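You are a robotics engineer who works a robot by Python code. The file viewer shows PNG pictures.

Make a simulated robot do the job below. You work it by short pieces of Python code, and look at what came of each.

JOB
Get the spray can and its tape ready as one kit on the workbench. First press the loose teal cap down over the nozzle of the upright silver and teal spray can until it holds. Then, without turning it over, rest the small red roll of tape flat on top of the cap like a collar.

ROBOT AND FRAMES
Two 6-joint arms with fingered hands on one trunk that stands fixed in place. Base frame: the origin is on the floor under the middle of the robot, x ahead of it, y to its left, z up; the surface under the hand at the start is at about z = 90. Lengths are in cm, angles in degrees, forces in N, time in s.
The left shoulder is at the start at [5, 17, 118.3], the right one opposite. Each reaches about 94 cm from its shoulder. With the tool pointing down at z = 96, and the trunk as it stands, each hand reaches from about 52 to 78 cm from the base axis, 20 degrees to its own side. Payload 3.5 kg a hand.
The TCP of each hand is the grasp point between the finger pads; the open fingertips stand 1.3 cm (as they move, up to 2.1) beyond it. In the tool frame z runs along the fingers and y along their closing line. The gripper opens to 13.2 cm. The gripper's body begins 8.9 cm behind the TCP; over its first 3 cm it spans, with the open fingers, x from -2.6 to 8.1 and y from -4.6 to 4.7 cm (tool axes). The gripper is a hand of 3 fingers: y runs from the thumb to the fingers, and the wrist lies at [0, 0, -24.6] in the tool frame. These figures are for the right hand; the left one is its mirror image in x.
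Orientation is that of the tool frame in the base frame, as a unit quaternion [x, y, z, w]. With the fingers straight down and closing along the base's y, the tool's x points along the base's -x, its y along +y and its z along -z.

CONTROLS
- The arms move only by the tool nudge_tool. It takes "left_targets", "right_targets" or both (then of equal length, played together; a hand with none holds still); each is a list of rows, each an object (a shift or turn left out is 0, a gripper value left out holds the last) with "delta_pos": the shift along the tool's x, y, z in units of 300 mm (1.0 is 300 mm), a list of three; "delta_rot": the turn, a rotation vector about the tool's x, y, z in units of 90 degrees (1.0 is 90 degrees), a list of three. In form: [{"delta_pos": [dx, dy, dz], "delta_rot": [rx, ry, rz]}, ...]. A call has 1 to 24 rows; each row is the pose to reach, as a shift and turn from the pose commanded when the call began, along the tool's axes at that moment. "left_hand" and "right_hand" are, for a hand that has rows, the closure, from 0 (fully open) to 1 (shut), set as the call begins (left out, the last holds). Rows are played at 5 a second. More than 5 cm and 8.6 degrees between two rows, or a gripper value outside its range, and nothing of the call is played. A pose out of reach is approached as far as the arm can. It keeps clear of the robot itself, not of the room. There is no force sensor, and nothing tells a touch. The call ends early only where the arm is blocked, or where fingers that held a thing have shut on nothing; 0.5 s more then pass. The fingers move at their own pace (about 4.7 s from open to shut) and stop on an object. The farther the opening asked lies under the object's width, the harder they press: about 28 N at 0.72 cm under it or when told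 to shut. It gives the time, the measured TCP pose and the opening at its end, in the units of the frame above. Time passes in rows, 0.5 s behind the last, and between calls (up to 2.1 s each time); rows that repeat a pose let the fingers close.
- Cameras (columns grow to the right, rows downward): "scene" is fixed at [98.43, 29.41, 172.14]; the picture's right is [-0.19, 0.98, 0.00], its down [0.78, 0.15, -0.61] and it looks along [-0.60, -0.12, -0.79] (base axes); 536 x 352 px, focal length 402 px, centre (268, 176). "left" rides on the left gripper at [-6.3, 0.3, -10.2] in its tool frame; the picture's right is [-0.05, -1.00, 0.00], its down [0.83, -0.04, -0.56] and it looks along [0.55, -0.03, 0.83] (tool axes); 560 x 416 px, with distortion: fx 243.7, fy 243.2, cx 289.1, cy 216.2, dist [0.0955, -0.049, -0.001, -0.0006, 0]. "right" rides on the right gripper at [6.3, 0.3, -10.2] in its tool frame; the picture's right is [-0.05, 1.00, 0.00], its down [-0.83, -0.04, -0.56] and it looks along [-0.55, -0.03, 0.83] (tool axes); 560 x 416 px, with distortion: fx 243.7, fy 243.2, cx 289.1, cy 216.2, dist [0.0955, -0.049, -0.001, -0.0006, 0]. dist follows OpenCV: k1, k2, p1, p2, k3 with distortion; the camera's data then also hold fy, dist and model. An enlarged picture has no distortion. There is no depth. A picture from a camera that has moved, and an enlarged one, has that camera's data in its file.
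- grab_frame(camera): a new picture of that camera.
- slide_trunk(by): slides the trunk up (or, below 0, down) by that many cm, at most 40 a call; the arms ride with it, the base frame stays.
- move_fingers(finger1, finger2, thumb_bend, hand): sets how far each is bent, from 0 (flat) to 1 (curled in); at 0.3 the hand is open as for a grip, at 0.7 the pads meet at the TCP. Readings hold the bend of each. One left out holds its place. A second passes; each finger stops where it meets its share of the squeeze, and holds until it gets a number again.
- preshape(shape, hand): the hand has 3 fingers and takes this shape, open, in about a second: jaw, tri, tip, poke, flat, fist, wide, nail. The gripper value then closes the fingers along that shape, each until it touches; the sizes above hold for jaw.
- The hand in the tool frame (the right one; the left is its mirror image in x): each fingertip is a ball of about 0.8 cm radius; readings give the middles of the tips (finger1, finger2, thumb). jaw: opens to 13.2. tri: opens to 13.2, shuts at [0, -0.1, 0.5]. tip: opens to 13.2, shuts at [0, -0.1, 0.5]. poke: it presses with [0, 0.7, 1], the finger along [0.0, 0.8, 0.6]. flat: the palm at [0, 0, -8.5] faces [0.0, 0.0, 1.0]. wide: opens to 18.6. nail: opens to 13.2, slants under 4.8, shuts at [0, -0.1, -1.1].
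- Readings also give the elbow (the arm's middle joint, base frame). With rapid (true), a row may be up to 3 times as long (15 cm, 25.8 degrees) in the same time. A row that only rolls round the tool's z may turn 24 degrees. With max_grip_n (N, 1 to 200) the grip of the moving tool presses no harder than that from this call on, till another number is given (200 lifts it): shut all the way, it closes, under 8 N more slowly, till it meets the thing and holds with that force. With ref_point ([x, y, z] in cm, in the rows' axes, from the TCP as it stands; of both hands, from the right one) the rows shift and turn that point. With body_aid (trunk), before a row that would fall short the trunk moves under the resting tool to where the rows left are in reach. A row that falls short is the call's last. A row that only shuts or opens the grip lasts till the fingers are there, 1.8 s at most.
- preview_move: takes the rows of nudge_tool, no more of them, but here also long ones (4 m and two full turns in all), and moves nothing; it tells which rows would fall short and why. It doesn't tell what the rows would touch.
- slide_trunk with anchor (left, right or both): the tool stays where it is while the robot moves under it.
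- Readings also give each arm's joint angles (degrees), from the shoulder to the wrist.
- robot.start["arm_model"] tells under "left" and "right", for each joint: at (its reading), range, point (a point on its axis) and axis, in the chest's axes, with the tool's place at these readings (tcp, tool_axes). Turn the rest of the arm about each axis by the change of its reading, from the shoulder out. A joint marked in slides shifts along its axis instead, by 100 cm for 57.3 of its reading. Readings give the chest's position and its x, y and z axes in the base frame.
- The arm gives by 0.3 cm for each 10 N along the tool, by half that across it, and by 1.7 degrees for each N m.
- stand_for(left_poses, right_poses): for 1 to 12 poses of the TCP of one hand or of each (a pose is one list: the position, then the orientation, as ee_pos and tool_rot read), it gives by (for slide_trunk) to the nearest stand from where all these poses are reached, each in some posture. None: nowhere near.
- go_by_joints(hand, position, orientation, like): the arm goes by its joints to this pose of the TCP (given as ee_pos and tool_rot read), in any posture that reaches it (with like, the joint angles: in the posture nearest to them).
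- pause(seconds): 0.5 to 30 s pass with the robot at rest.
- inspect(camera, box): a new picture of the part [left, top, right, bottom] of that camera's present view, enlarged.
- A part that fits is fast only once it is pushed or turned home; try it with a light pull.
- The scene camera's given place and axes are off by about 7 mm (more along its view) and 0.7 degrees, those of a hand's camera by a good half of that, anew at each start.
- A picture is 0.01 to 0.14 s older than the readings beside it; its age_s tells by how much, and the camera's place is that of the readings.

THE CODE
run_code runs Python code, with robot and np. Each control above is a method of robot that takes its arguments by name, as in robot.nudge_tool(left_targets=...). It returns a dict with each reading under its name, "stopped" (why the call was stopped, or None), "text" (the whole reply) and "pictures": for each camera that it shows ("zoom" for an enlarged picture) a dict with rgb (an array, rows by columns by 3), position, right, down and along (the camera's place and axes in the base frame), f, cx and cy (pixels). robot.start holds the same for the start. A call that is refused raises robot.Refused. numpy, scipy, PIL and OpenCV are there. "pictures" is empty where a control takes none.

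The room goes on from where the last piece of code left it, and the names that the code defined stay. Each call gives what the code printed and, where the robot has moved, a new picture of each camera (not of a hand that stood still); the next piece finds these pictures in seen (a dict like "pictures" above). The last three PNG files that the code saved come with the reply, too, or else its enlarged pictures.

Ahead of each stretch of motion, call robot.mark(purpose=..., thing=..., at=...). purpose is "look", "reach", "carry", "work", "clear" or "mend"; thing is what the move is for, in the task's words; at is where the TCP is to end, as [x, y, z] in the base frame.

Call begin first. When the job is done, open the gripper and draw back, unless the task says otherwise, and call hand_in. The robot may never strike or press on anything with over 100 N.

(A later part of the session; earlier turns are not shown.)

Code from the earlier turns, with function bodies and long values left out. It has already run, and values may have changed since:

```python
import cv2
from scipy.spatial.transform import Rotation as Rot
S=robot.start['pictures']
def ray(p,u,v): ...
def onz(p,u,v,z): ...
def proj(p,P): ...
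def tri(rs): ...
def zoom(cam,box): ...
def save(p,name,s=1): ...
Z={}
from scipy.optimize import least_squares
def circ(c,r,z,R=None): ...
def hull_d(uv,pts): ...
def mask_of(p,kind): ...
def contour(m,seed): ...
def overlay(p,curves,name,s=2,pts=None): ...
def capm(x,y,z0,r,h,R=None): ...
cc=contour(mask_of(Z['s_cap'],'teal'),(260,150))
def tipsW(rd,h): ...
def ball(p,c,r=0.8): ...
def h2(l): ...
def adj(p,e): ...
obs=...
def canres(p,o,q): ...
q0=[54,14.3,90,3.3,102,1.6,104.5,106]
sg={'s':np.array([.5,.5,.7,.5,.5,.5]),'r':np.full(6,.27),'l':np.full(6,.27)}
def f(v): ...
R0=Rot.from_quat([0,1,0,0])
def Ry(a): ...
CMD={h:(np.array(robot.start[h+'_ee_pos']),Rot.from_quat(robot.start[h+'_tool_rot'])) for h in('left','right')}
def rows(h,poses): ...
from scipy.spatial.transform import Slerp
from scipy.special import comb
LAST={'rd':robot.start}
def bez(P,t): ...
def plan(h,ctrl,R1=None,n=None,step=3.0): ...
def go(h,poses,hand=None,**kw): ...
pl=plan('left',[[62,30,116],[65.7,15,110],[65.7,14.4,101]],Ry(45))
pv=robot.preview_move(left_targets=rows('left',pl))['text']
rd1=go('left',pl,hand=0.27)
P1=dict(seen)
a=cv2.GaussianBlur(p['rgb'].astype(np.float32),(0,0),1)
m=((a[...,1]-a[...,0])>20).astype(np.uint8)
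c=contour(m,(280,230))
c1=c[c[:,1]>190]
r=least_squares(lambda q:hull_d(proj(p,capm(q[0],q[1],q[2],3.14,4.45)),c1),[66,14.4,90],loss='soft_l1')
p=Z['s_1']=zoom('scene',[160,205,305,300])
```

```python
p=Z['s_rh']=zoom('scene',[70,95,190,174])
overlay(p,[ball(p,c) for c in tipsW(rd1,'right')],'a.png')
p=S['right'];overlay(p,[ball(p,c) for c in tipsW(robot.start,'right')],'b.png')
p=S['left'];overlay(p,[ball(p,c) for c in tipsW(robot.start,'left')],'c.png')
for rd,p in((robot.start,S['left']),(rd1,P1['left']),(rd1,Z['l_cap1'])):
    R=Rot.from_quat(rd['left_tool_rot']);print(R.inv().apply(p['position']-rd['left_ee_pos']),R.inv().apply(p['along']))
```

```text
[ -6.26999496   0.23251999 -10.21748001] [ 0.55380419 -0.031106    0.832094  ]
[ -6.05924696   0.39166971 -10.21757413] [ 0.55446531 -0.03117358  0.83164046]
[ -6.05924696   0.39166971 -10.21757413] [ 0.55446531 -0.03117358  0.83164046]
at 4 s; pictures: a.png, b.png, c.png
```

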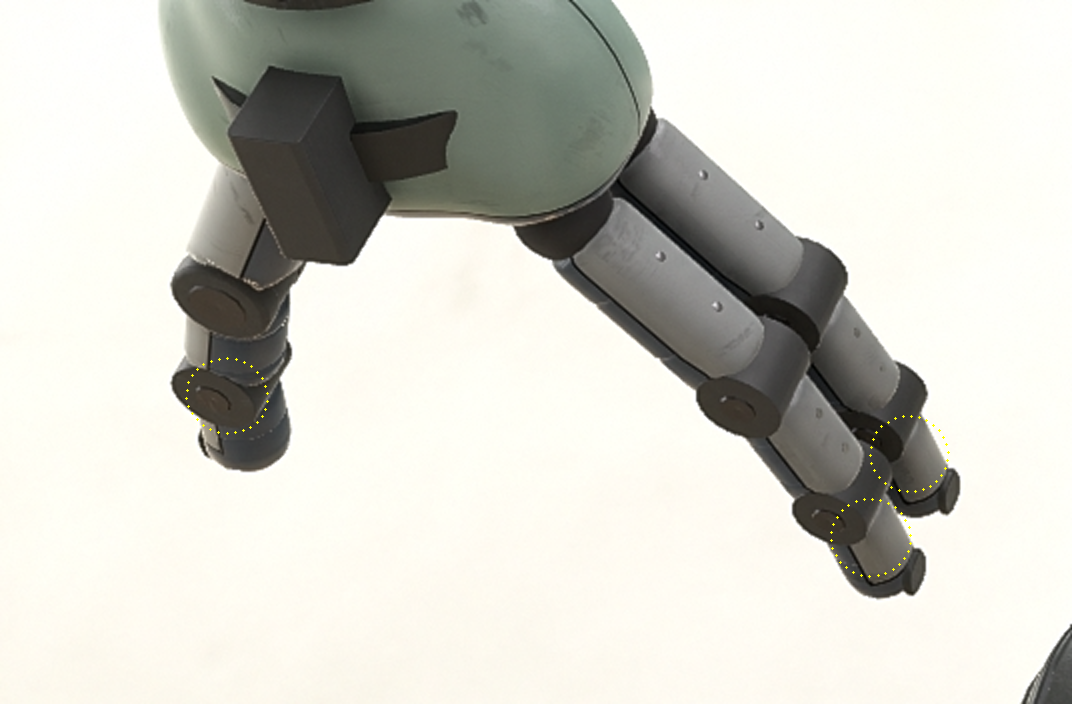

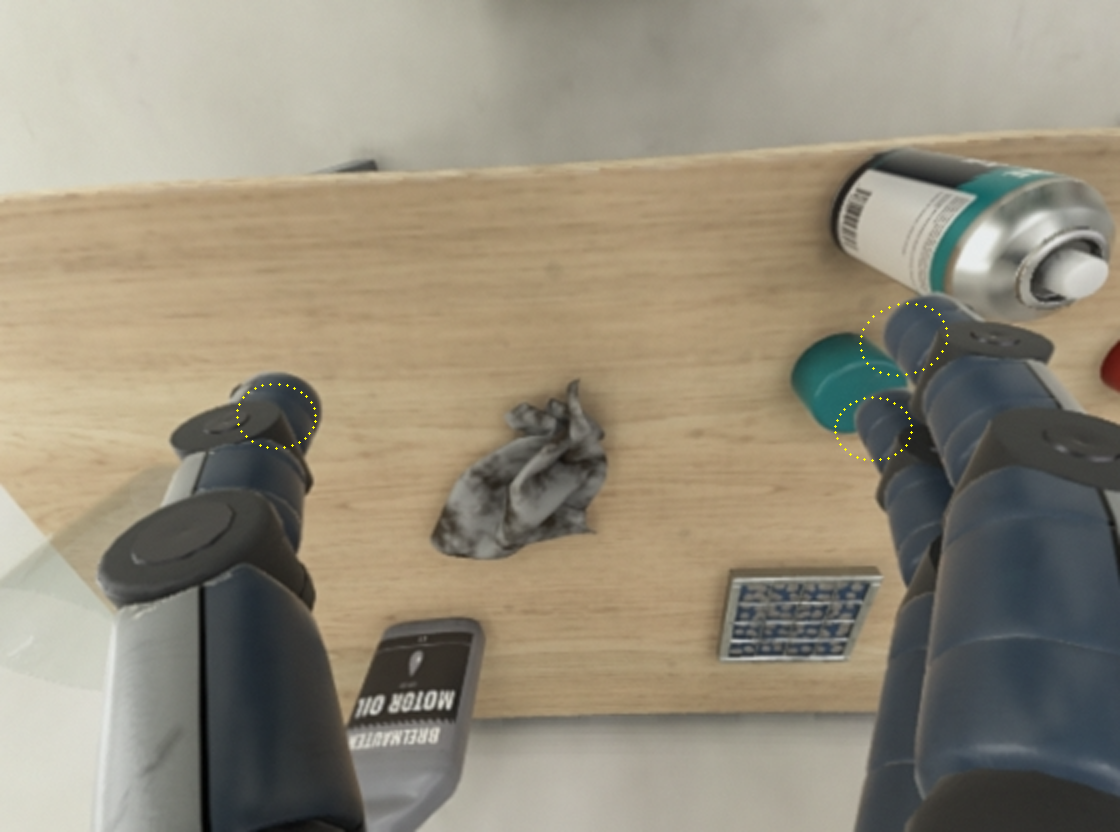

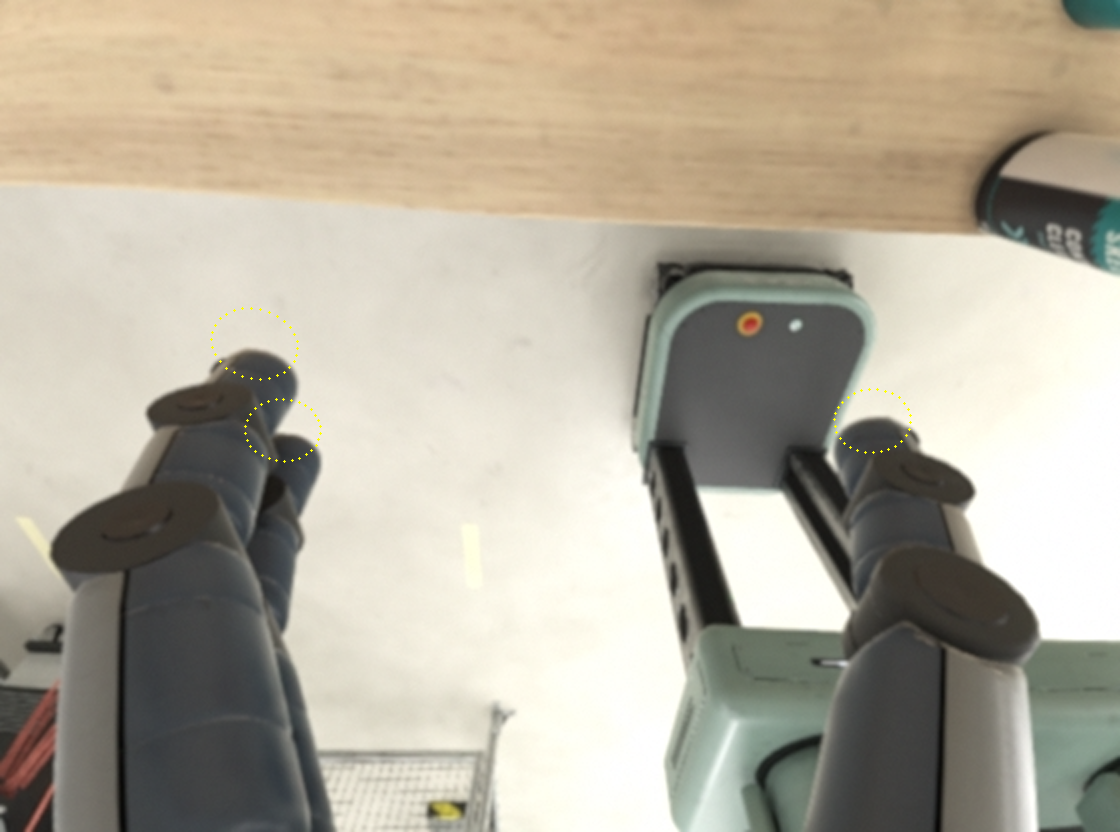

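```python
def camR(p): return np.stack([p['right'],p['down'],p['along']],1)
CT={'left':np.array([-6.3,.3,-10.2]),'right':np.array([6.3,.3,-10.2])}
RC={'right':R0.inv().as_matrix()@camR(S['right'])}
Mx=np.diag([-1,1,1]);RC['left']=Mx@RC['right']@Mx
print(RC['left'].T)
def tcp_of(p,h='left'):
    R=Rot.from_matrix(camR(p)@RC[h].T);return p['position']-R.apply(CT[h]),R
def adjc(p,e):
    M=camR(p);return adj(p,np.r_[M@e[:3],M@e[3:]])
pr=robot.grab_frame(camera='right')['pictures']['right']
for p,h in((S['left'],'left'),(P1['left'],'left'),(S['right'],'right'),(pr,'right')):
    t,R=tcp_of(p,h);print(t,np.degrees((R*R0.inv()).as_rotvec()))
def tw(p,rd,h):
    t,R=tcp_of(p,h);return t+R.apply(rd[h+'_fingertips'])
TL0=tw(S['left'],robot.start,'left');TL1=tw(P1['left'],rd1,'left');TR0=tw(S['right'],robot.start,'right')
tipobs=[('s',Z['s_lh'],TL0,h2([(792,590),(784,507),(131,467)])),('s',Z['s_1'],TL1,h2([(677,339),(632,272),(288,535)])),
('s',Z['s_rh'],TR0,h2([(920,480),(881,560),(248,432)])),
('l',S['left'],TL0,h2([(254,386),(282,466),(874,451)])),('l',P1['left'],TL1,h2([(339,392),(357,470),(802,448)])),
('r',S['right'],TR0,h2([(929,330),(894,421),(281,406)]))]
def teal_pts(p,seed,th=20):
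    a=cv2.GaussianBlur(p['rgb'].astype(np.float32),(0,0),1)
    return contour(((a[...,1]-a[...,0])>th).astype(np.uint8),seed)
capobs=[('s',Z['s_cap'],cc[::40]),('l',Z['l_cap1'],np.vstack([h2([(243,480),(883,470),(560,781),(290,640),(840,632)]),h2([(560,76),(400,132),(720,133)])])),
('r',Z['r_all'],np.array([(121,300),(135,272),(178,252),(130,325),(155,355),(180,362),(215,269)],float)),
('l',Z['l_can'],h2([(752,20),(770,75),(830,115),(950,98),(1070,77)]))]
capobs[1]=('l',Z['l_cap1'],np.vstack([teal_pts(Z['l_cap1'],(280,230),10)[teal_pts(Z['l_cap1'],(280,230),10)[:,1]>200][::50],h2([(560,76)])]))
canobs=[(k,obs[k]['p'],obs[k]) for k in 'srl']+[('l',P1['left'],dict(lab=h2([(300,639),(340,648),(380,673),(400,700)]),body=h2([(400,404),(445,416),(474,455),(450,545),(425,630)])))]
sg={'s':np.array([.6,.6,1.0,.6,.6,.6]),'r':np.full(6,.4),'l':np.full(6,.4)}
def f(v,show=False):
    q=v[:8];c=v[8:12];E={k:v[12+6*i:18+6*i] for i,k in enumerate('srl')}
    out=[[(q[2]-90)/.4]]+[E[k]/sg[k] for k in E]
    for k,p,o in canobs: out.append(canres(adjc(p,E[k]),o,q)/.08)
    for k,p,pts in capobs:
        sc=np.dot(np.array([c[0],c[1],93])-p['position'],p['along'])/p['f']
        out.append(hull_d(proj(adjc(p,E[k]),capm(c[0],c[1],q[2],c[2],c[3])),pts)*sc/.08)
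    for k,p,T,uv in tipobs:
        sc=np.dot(T.mean(0)-p['position'],p['along'])/p['f']
        out.append((proj(adjc(p,E[k]),T)-uv).ravel()*sc/.15)
    if show:
        for o in out: print(np.round(o,1))
    return np.concatenate(out)
r=least_squares(f,np.r_[q0,66,14.2,3.14,4.45,np.zeros(18)],loss='soft_l1');V=r.x;print(V[:12].round(2));print(V[12:].reshape(3,6).round(2));f(V,True)
E={k:V[12+6*i:18+6*i] for i,k in enumerate('srl')}
```

```text
[[-5.100e-02 -9.987e-01  8.000e-04]
 [ 8.297e-01 -4.280e-02 -5.566e-01]
 [ 5.558e-01 -2.770e-02  8.308e-01]]
[ 50.52541792  44.04308266 117.92291204] [-0.12813395 -0.25364237  0.03720472]
[ 65.70606251  14.29757185 101.03980871] [-0.04873714  0.18052627 44.80834023]
[ 52.85  -5.31 115.87] [-4.87576447e-15 -3.23183143e-15  4.32546384e-15]
[ 52.82582089  -5.42334031 115.89000133] [-0.11695435  0.1882684  -0.11398412]
[ 54.03  14.03  90.17   3.2  102.65   1.67 104.94 106.11  65.96  13.97
   3.17   4.4 ]
[[-0.09  0.34 -0.65  0.38  0.12  0.96]
 [-0.26  0.2   0.44 -0.2  -0.09 -0.3 ]
 [ 0.11 -0.74 -0.02  0.4   0.11  0.28]]
[0.4]
[-0.1  0.6 -0.6  0.6  0.2  1.6]
[-0.7  0.5  1.1 -0.5 -0.2 -0.7]
[ 0.3 -1.9 -0.   1.   0.3  0.7]
[-0.3  0.5  0.  -0.5 -0.5 -0.9 -0.7  0.  -0.3  0.3  0.2  0.3  0.  -0.2
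  0.4  1.4  1.2  0.3  0.7 -0.7 -0.1  0.5 -0.1 -0.3  0.5  1.1  0.2 -0.3
 -1.2]
[-0.2  0.7  0.4 -0.4 -0.4 -0.1 -0.1 -0.3 -0.3 -0.1  0.3  0.5  0.4  0.2
 -0.   0.1  0.1  0.1  0.3 -0.2  0.3 -0.2 -0.3 -0.1 -0.2 -0.6  0.1]
[-1.3 -0.4  0.7  1.8  0.3 -1.2 -0.3  0.3 -0.1  0.6  0.2 -0.1  0.1  0.3]
[ 0.2  1.  -0.2 -0.2 -1.4 -0.8 -0.4 -0.7 -0.6]
[-0.  -0.2 -0.2 -0.2 -0.2 -0.8 -0.2  0.1  0.2  0.3 -0.9 -0.1 -0.   0.
 -0.3]
[-0.6 -0.6 -0.3  0.1 -0.   0.2  0.2  0.1  0.2 -0.1 -0.4  0.5]
[ 0.1 -0.1  0.4  0.6  0.1  0.4  1.2]
[ 0.5 -0.5  0.5  0.1  0.2]
[ 0.3 -0.   0.4  0.6  0.2 -0.9]
[ 0.2 -0.3 -0.2 -0.6 -0.7 -1.5]
[-0.1  0.2  0.3  0.7 -0.8  0.5]
[ 0.3 -0.7  0.3 -0.4 -0.7  0.2]
[-0.1 -1.  -0.3  0.2 -0.2  0.5]
[-0.2  0.2 -0.   0.5  0.   0.3]
at 4 s; pictures: none, as the robot has not moved
```

```python
CMD['left']=(CMD['left'][0]+[0,-0.1,0],CMD['left'][1])
robot.mark(purpose='reach',thing='loose teal cap',at=[65.96,13.97,93.1])
go('left',plan('left',[[65.96,13.97,98],[65.96,13.97,93.1]],n=5))
rd2=go('left',[CMD['left']],hand=1.0,max_grip_n=26)
print(rd2['text'])
```

```text
stopped None cmd [65.96 13.97 93.1 ] got [65.91, 14.1, 93.25] roterr [-0.03  0.36 -0.23] open 9.12 [[-1.17, 5.54, 0.53], [1.27, 5.61, 0.43], [0.07, -5.77, 0.38]] [0.41, 0.41, 0.43] chest [0.11, 0.0, 118.16] t 5.5
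stopped None cmd [65.96 13.97 93.1 ] got [65.92, 14.11, 93.25] roterr [-0.03  0.36 -0.23] open 5.73 [[-1.26, 3.48, 0.5], [1.25, 3.51, 0.45], [0.01, -3.93, 0.35]] [0.54, 0.54, 0.51] chest [0.11, 0.0, 118.16] t 7.7
clock: 7.7
left_ee_pos: [65.92, 14.11, 93.25]
left_tool_rot: [-0.381, 0.925, 0.001, -0.003]
left_opening: 5.73
left_shape: jaw
left_bend: [0.54, 0.54, 0.51]
left_fingertips: [[-1.26, 3.48, 0.5], [1.25, 3.51, 0.45], [0.01, -3.93, 0.35]]
left_joint angles: [-2.7, 89.7, 0.0, 10.9, 0.1, -89.8, 137.6]
left_elbow: [55.97, 14.55, 118.13]
right_ee_pos: [52.88, -5.53, 115.98]
right_tool_rot: [0.0, 1.0, 0.0, 0.0]
right_opening: 13.19
right_shape: jaw
right_bend: [0.3, 0.3, 0.3]
right_fingertips: [[1.21, 7.41, 0.48], [-1.2, 7.42, 0.45], [-0.02, -7.5, 0.41]]
right_joint angles: [-13.6, 114.5, 0.0, 6.9, 0.0, -114.5, -76.4]
right_elbow: [43.95, -7.68, 136.53]
left joints allow a turn about the tool's z of: [310.0, -30.0]
trunk travel left (down, up): [-66.8, 4.2]
chest position: [0.11, 0.0, 118.16]
chest axes: [[1.0, 0.0, -0.0002], [0.0, 1.0, -0.0001], [0.0002, 0.0001, 1.0]]
at 8 s; pictures: scene, left
```

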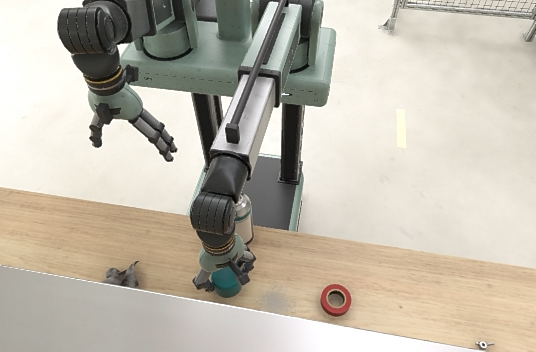

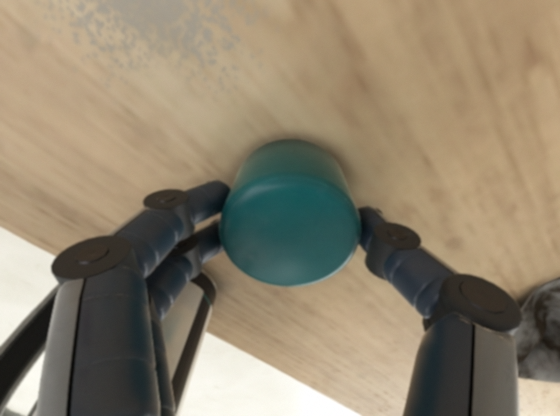

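```python
def cap_in_hand(name=None):
    p=zoom('left',[180,130,400,295]);t,R=tcp_of(p);pa=adjc(p,E['l'])
    a=cv2.GaussianBlur(p['rgb'].astype(np.float32),(0,0),1)
    c=contour((((a[...,1]-a[...,0])>10)&(a[...,1]>a[...,2]-8)).astype(np.uint8),(280,240))
    c=c[(c[:,1]>270)]
    r=least_squares(lambda q:hull_d(proj(pa,capm(q[0],q[1],q[2],3.17,4.4)),c),t-[0,0,3],loss='soft_l1')
    print('tcp',t.round(2),'cap base',r.x.round(2),'rel',(r.x-t).round(2),'rms',np.std(r.fun).round(2))
    if name: overlay(pa,[capm(*r.x,3.17,4.4)],name)
    return pa,t,r.x
g0=cap_in_hand('a.png')
off=g0[2]-g0[1]
assert np.linalg.norm(off[:2])<.5
tgt=np.array([54.03-off[0],14.03-off[1],110.2])
pl=plan('left',[[66,14,103],[67,14,113],[61,14,112.5],[tgt[0],tgt[1],112.5],tgt],step=2.4)
for p,_ in pl: print(p.round(1),end=' ')
robot.mark(purpose='carry',thing='loose teal cap',at=tgt.tolist())
rd3=go('left',pl)
g1=cap_in_hand('b.png')
pr=zoom('right',[380,40,560,240]);save(pr,'c.png',2)
```

```text
tcp [65.9  14.07 93.2 ] cap base [66.24 14.28 90.43] rel [ 0.35  0.2  -2.77] rms 8.4
[66.  14.  94.1] [66.  14.  95.8] [66.  14.  98.1] [ 65.9  14.  100.8] [ 65.7  14.  103.9] [ 64.9  14.  107. ] [ 63.3  14.  109.8] [ 60.7  13.9 111.4] [ 58.   13.9 111.9] [ 55.8  13.9 111.7] [ 54.2  13.8 111.1] [ 53.7  13.8 110.2] stopped stopped in row 8 (left hand): the held thing left the tool; the commanded pose is now the measured one cmd [ 53.68  13.83 110.2 ] got [63.18, 13.92, 109.98] roterr [-0.04  0.11 -0.23] open 1.65 [[-1.2, 1.56, 0.48], [1.21, 1.32, 0.54], [-0.01, -1.64, 0.29]] [0.66, 0.66, 0.65] chest [0.1, 0.0, 118.16] t 9.6
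clock: 9.6
left_ee_pos: [63.18, 13.92, 109.98]
left_tool_rot: [-0.381, 0.925, 0.0, -0.001]
left_opening: 1.65
left_shape: jaw
left_bend: [0.66, 0.66, 0.65]
left_fingertips: [[-1.2, 1.56, 0.48], [1.21, 1.32, 0.54], [-0.01, -1.64, 0.29]]
left_joint angles: [-3.0, 105.8, 0.0, 10.6, 0.1, -105.9, 137.8]
left_elbow: [53.56, 14.41, 132.03]
right_ee_pos: [52.87, -5.53, 115.98]
right_tool_rot: [0.0, 1.0, 0.0, 0.0]
right_opening: 13.19
right_shape: jaw
right_bend: [0.3, 0.3, 0.3]
right_fingertips: [[1.21, 7.41, 0.48], [-1.2, 7.42, 0.45], [-0.02, -7.5, 0.41]]
right_joint angles: [-13.6, 114.5, 0.0, 6.9, 0.0, -114.5, -76.4]
right_elbow: [43.95, -7.68, 136.53]
left joints allow a turn about the tool's z of: [310.0, -30.0]
trunk travel left (down, up): [-66.8, 4.2]
chest position: [0.1, 0.0, 118.16]
chest axes: [[1.0, 0.0, -0.0002], [0.0, 1.0, -0.0001], [0.0002, 0.0001, 1.0]]
stopped in row 8 (left hand): the held thing left the tool; the commanded pose is now the measured one
tcp [ 63.11  13.99 109.95] cap base [ 68.03  19.16 113.17] rel [4.91 5.17 3.23] rms 30.83
at 10 s; pictures: scene, left, a.png, b.png, c.png
```

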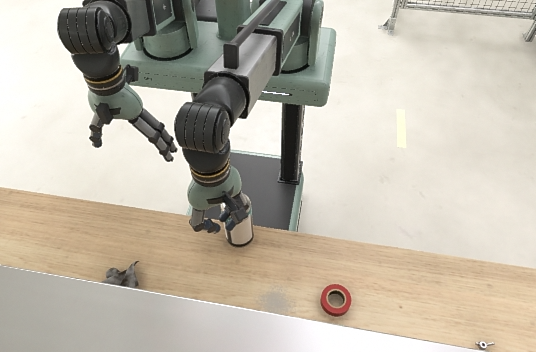

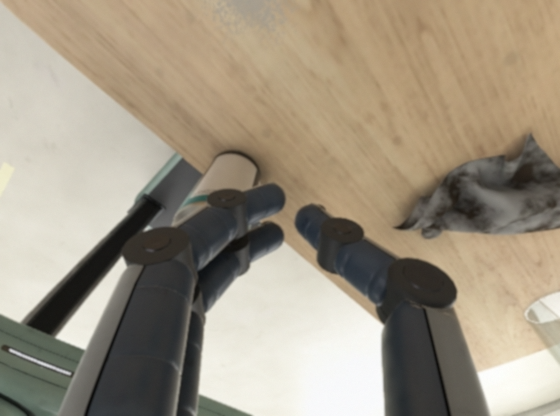

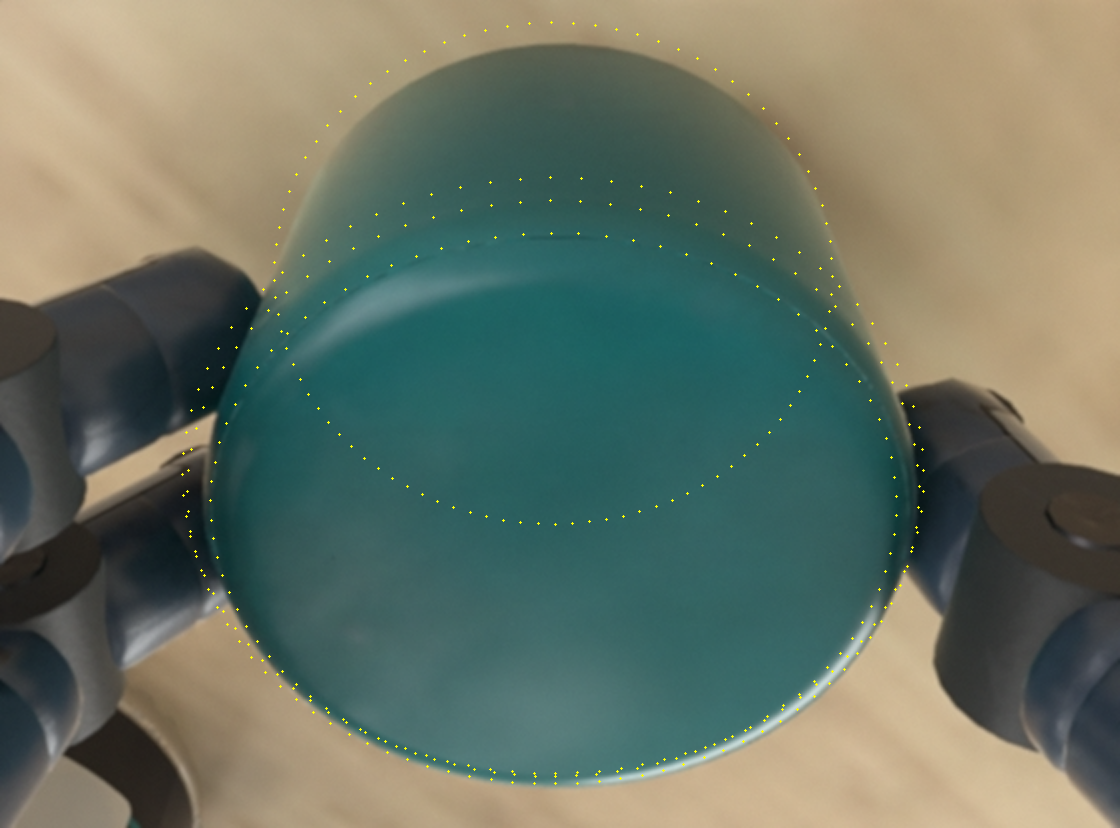

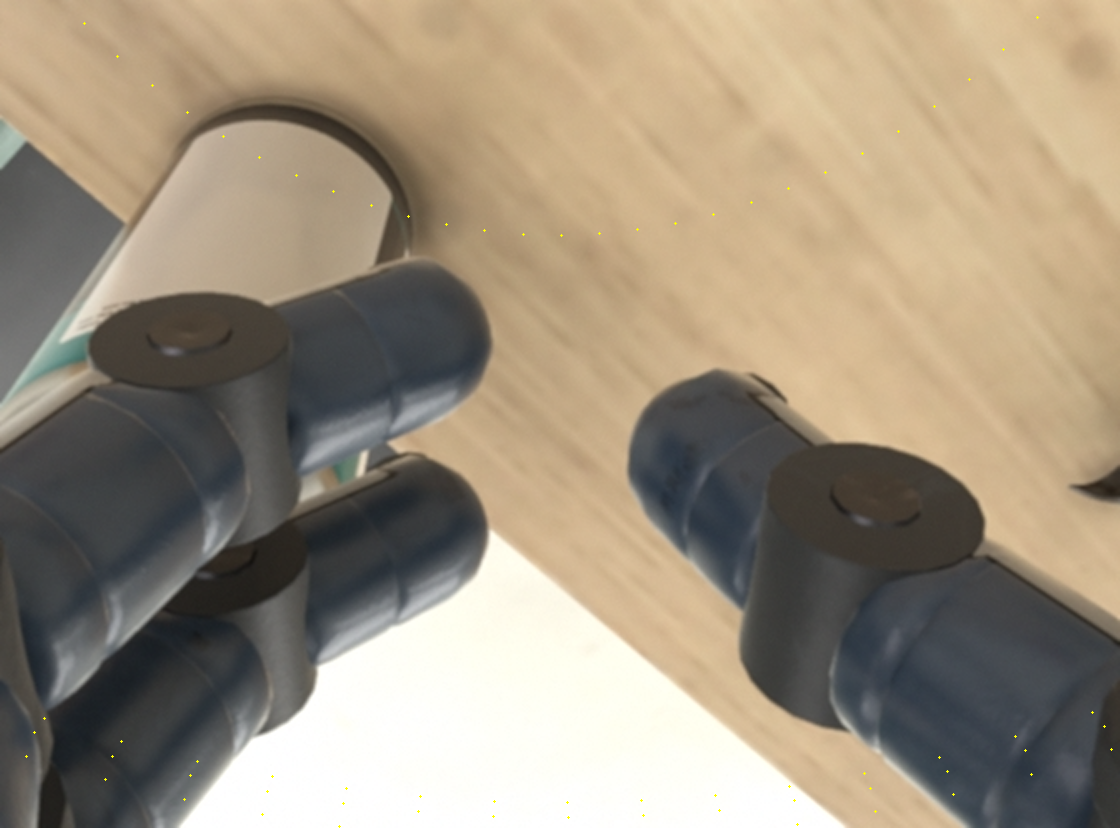

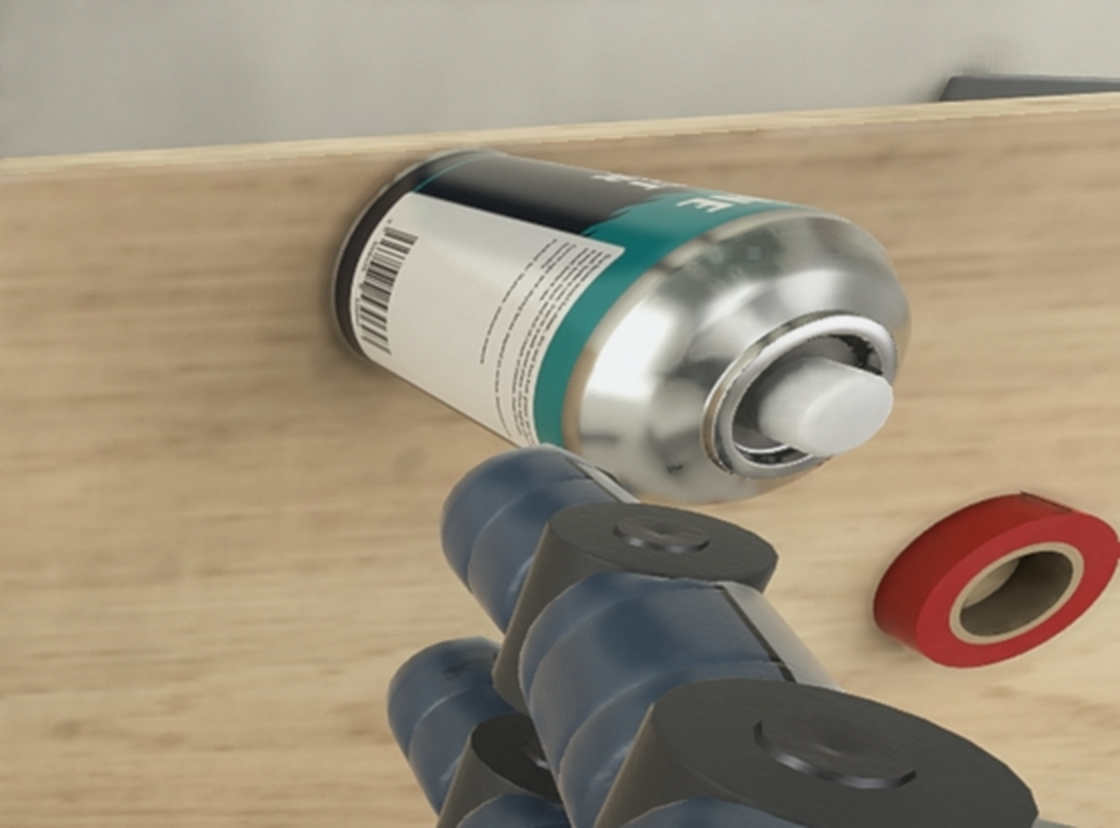

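```python
t,R=tcp_of(seen['left']);CMD['left']=(t,R)
pr=robot.grab_frame(camera='right')['pictures']['right'];save(pr,'a.png',2)
ps=robot.grab_frame(camera='scene')['pictures']['scene'];save(ps,'b.png',2)
pl_=robot.grab_frame(camera='left')['pictures']['left'];save(pl_,'c.png',2)
```

```text
at 10 s; pictures: a.png, b.png, c.png
```

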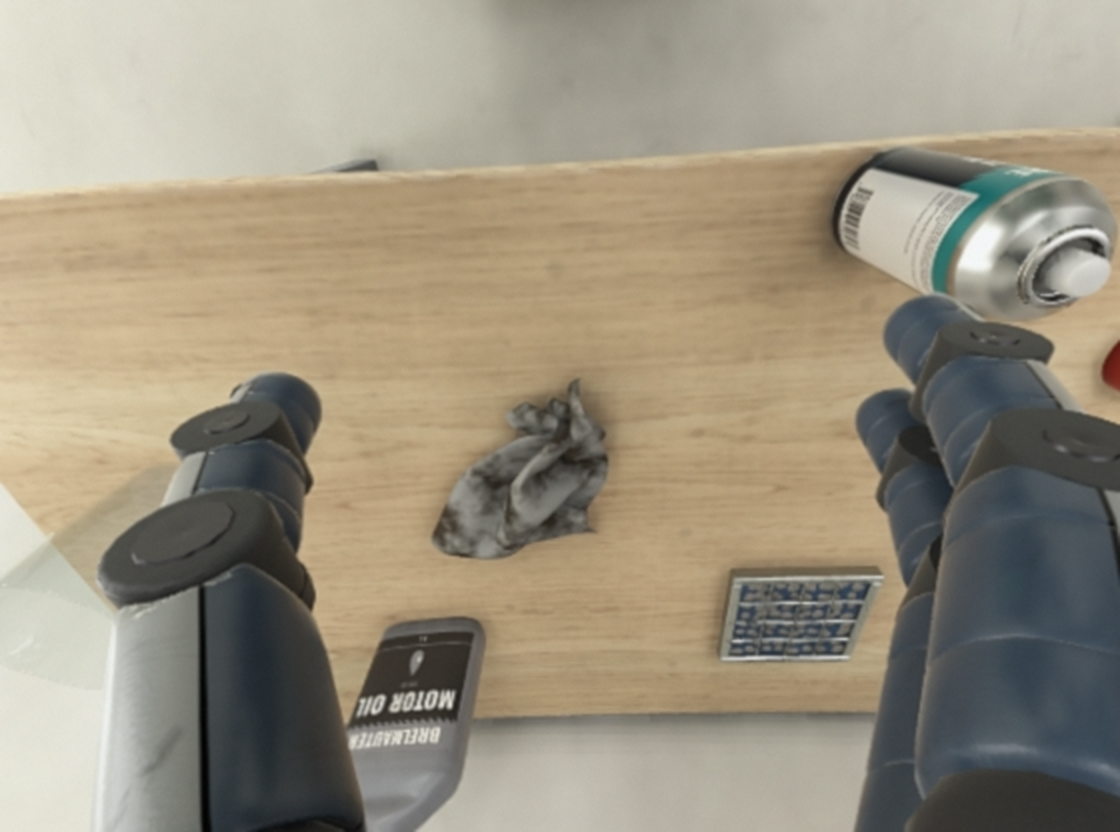

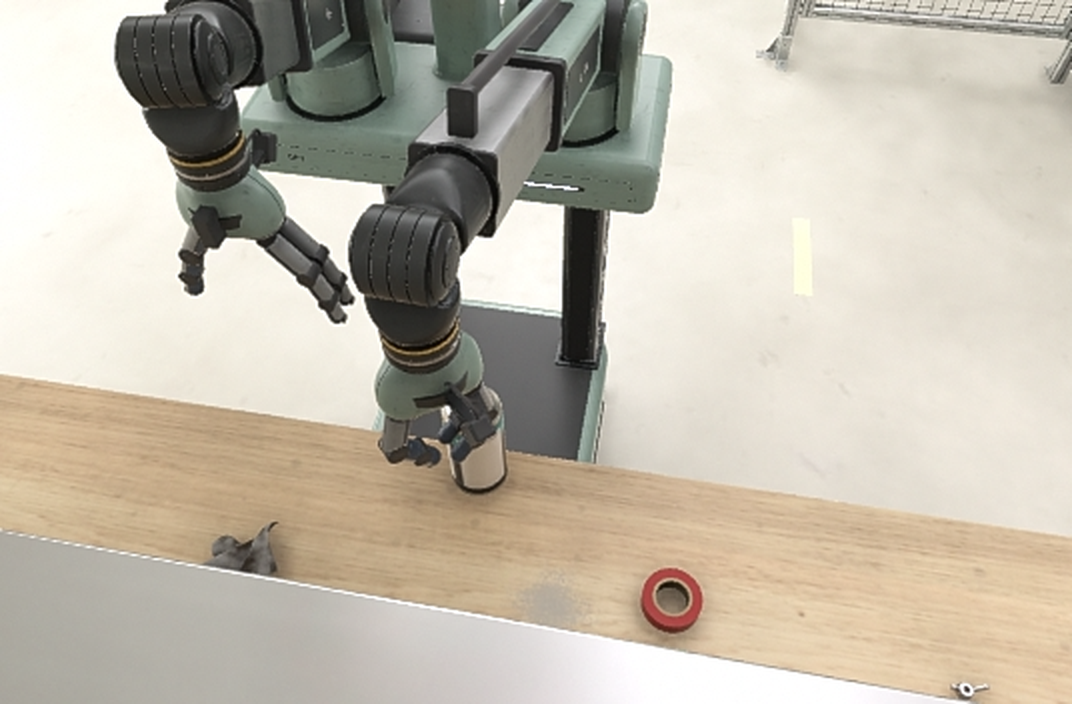

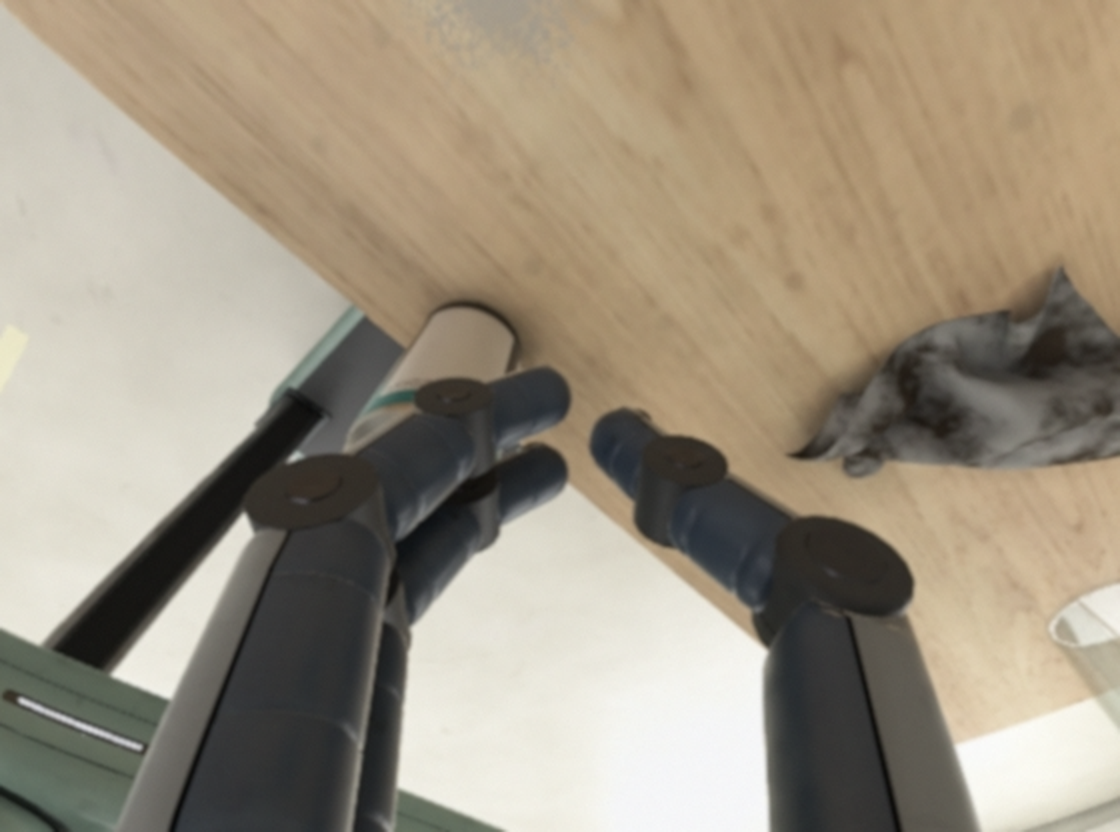

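```python
for uv in [(440,250),(440,300),(432,355),(555,200),(555,300),(500,250)]: print(uv,onz(adjc(pr,E['r']),*uv,90.2).round(0))
a=zoom('right',[340,200,560,416]);save(a,'a.png',2)
b=zoom('scene',[195,180,285,255]);save(b,'b.png',2)
c=zoom('right',[440,80,560,170]);save(c,'c.png',2)
```

```text
(440, 250) [80. 21. 90.]
(440, 300) [94. 25. 90.]
(432, 355) [117.  29.  90.]
(555, 200) [70. 36. 90.]
(555, 300) [95. 49. 90.]
(500, 250) [80. 32. 90.]
at 10 s; pictures: a.png, b.png, c.png
```

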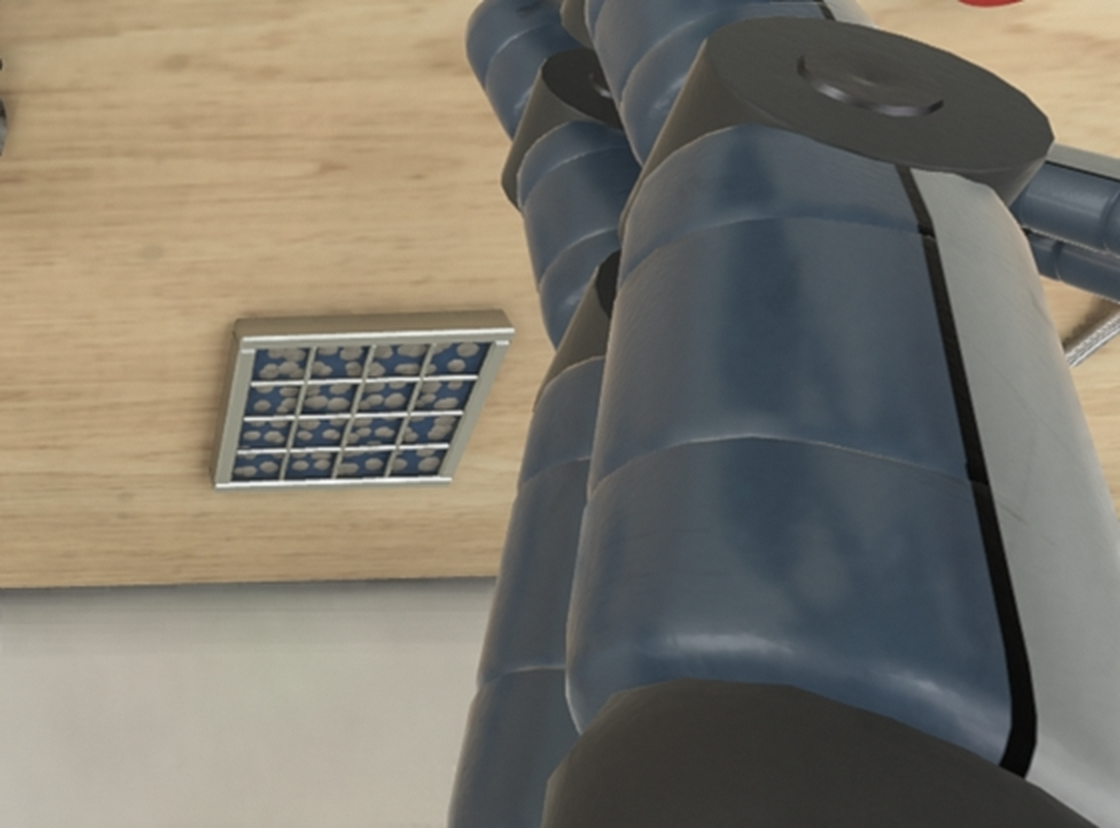

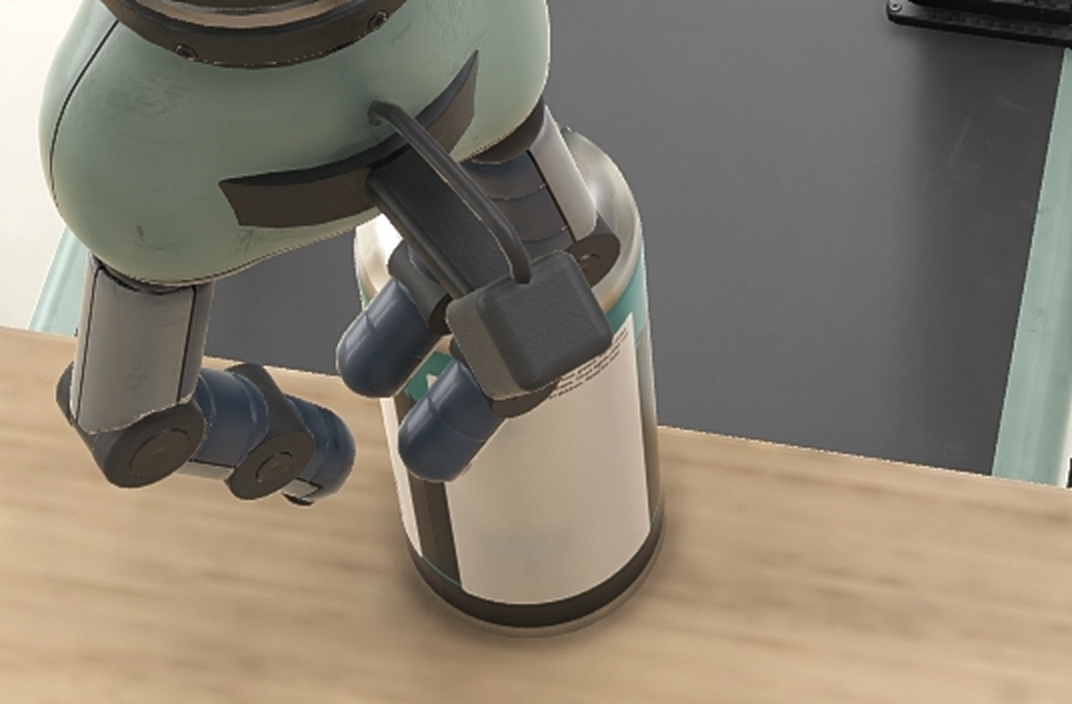

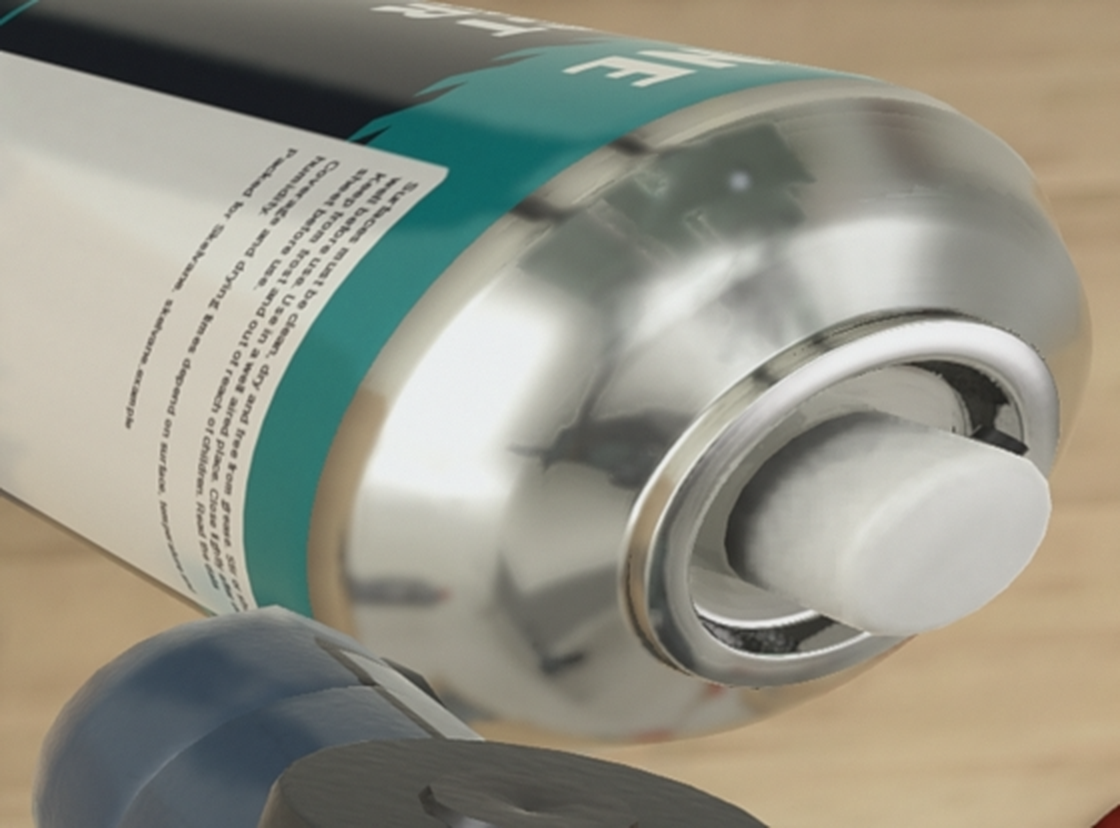

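```python
CMD['right']=tcp_of(pr,'right')
robot.mark(purpose='look',thing='loose teal cap',at=CMD['right'][0].tolist())
rd4=go('right',plan('right',[CMD['right'][0]+[0.01,0,0]],Ry(40)))
save(robot.grab_frame(camera='right')['pictures']['right'],'a.png',2)
```

```text
stopped None cmd [ 52.83  -5.43 115.89] got [52.92, -5.48, 115.98] roterr [ 0.05 -0.47  0.13] open 13.19 [[1.21, 7.41, 0.48], [-1.2, 7.42, 0.45], [-0.02, -7.5, 0.41]] [0.3, 0.3, 0.3] chest [0.1, 0.0, 118.16] t 12.2
at 12 s; pictures: scene, right, left, a.png
```

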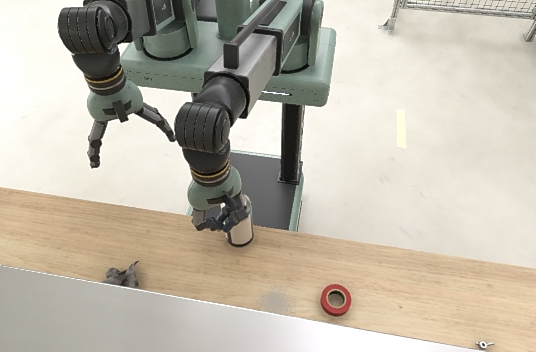

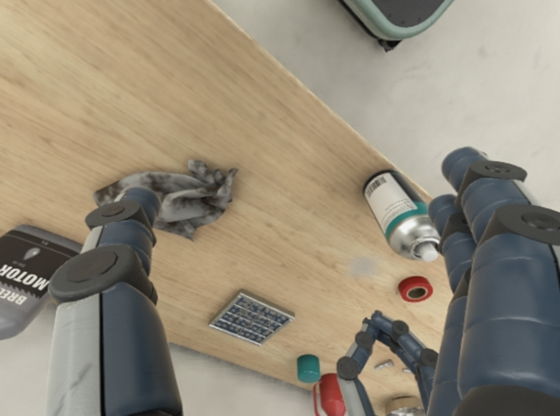

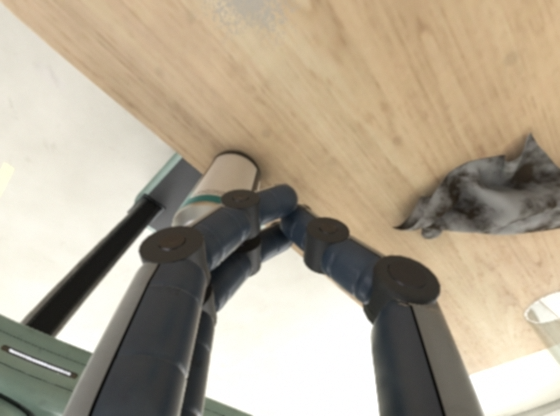

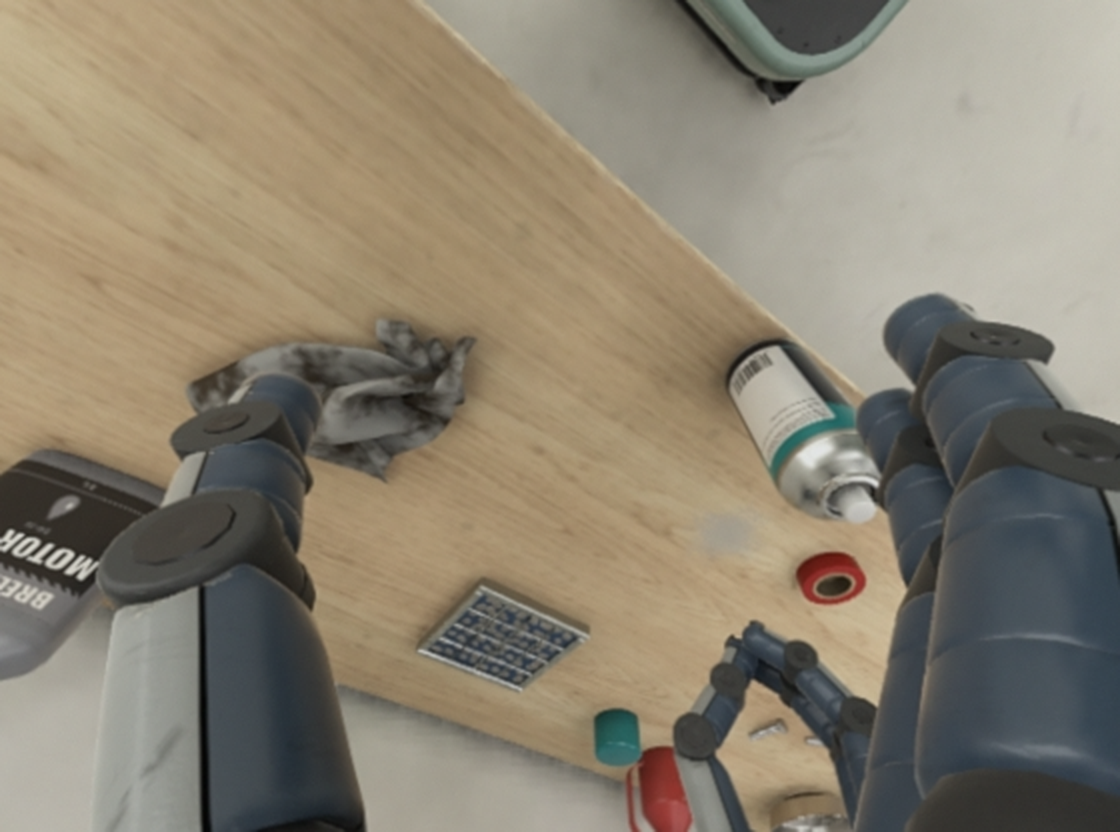

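```python
p=Z['r_far']=zoom('right',[265,335,365,410]);save(p,'a.png',2);pa=adjc(p,E['r'])
u,v=proj(p,onz(seen['right'],308,368,92))[0]
c=teal_pts(p,(int(u),int(v)),8)
for z0 in(90.17,):
    r=least_squares(lambda q:hull_d(proj(pa,capm(q[0],q[1],z0,q[2],q[3])),c),[105,35,3.17,4.4],loss='soft_l1');print(r.x,np.std(r.fun))
r=least_squares(lambda q:hull_d(proj(pa,capm(q[0],q[1],q[2],3.17,4.4)),c),[105,35,90],loss='soft_l1');print(r.x,np.std(r.fun))
p=Z['r_far2']=zoom('right',[200,250,450,416]);save(p,'b.png',2)
```

```text
[103.75274286  39.58399674   3.1441155    4.48815892] 0.410103963722136
[103.65918641  39.50274822  90.27255231] 0.6692270258008036
at 12 s; pictures: a.png, b.png
```

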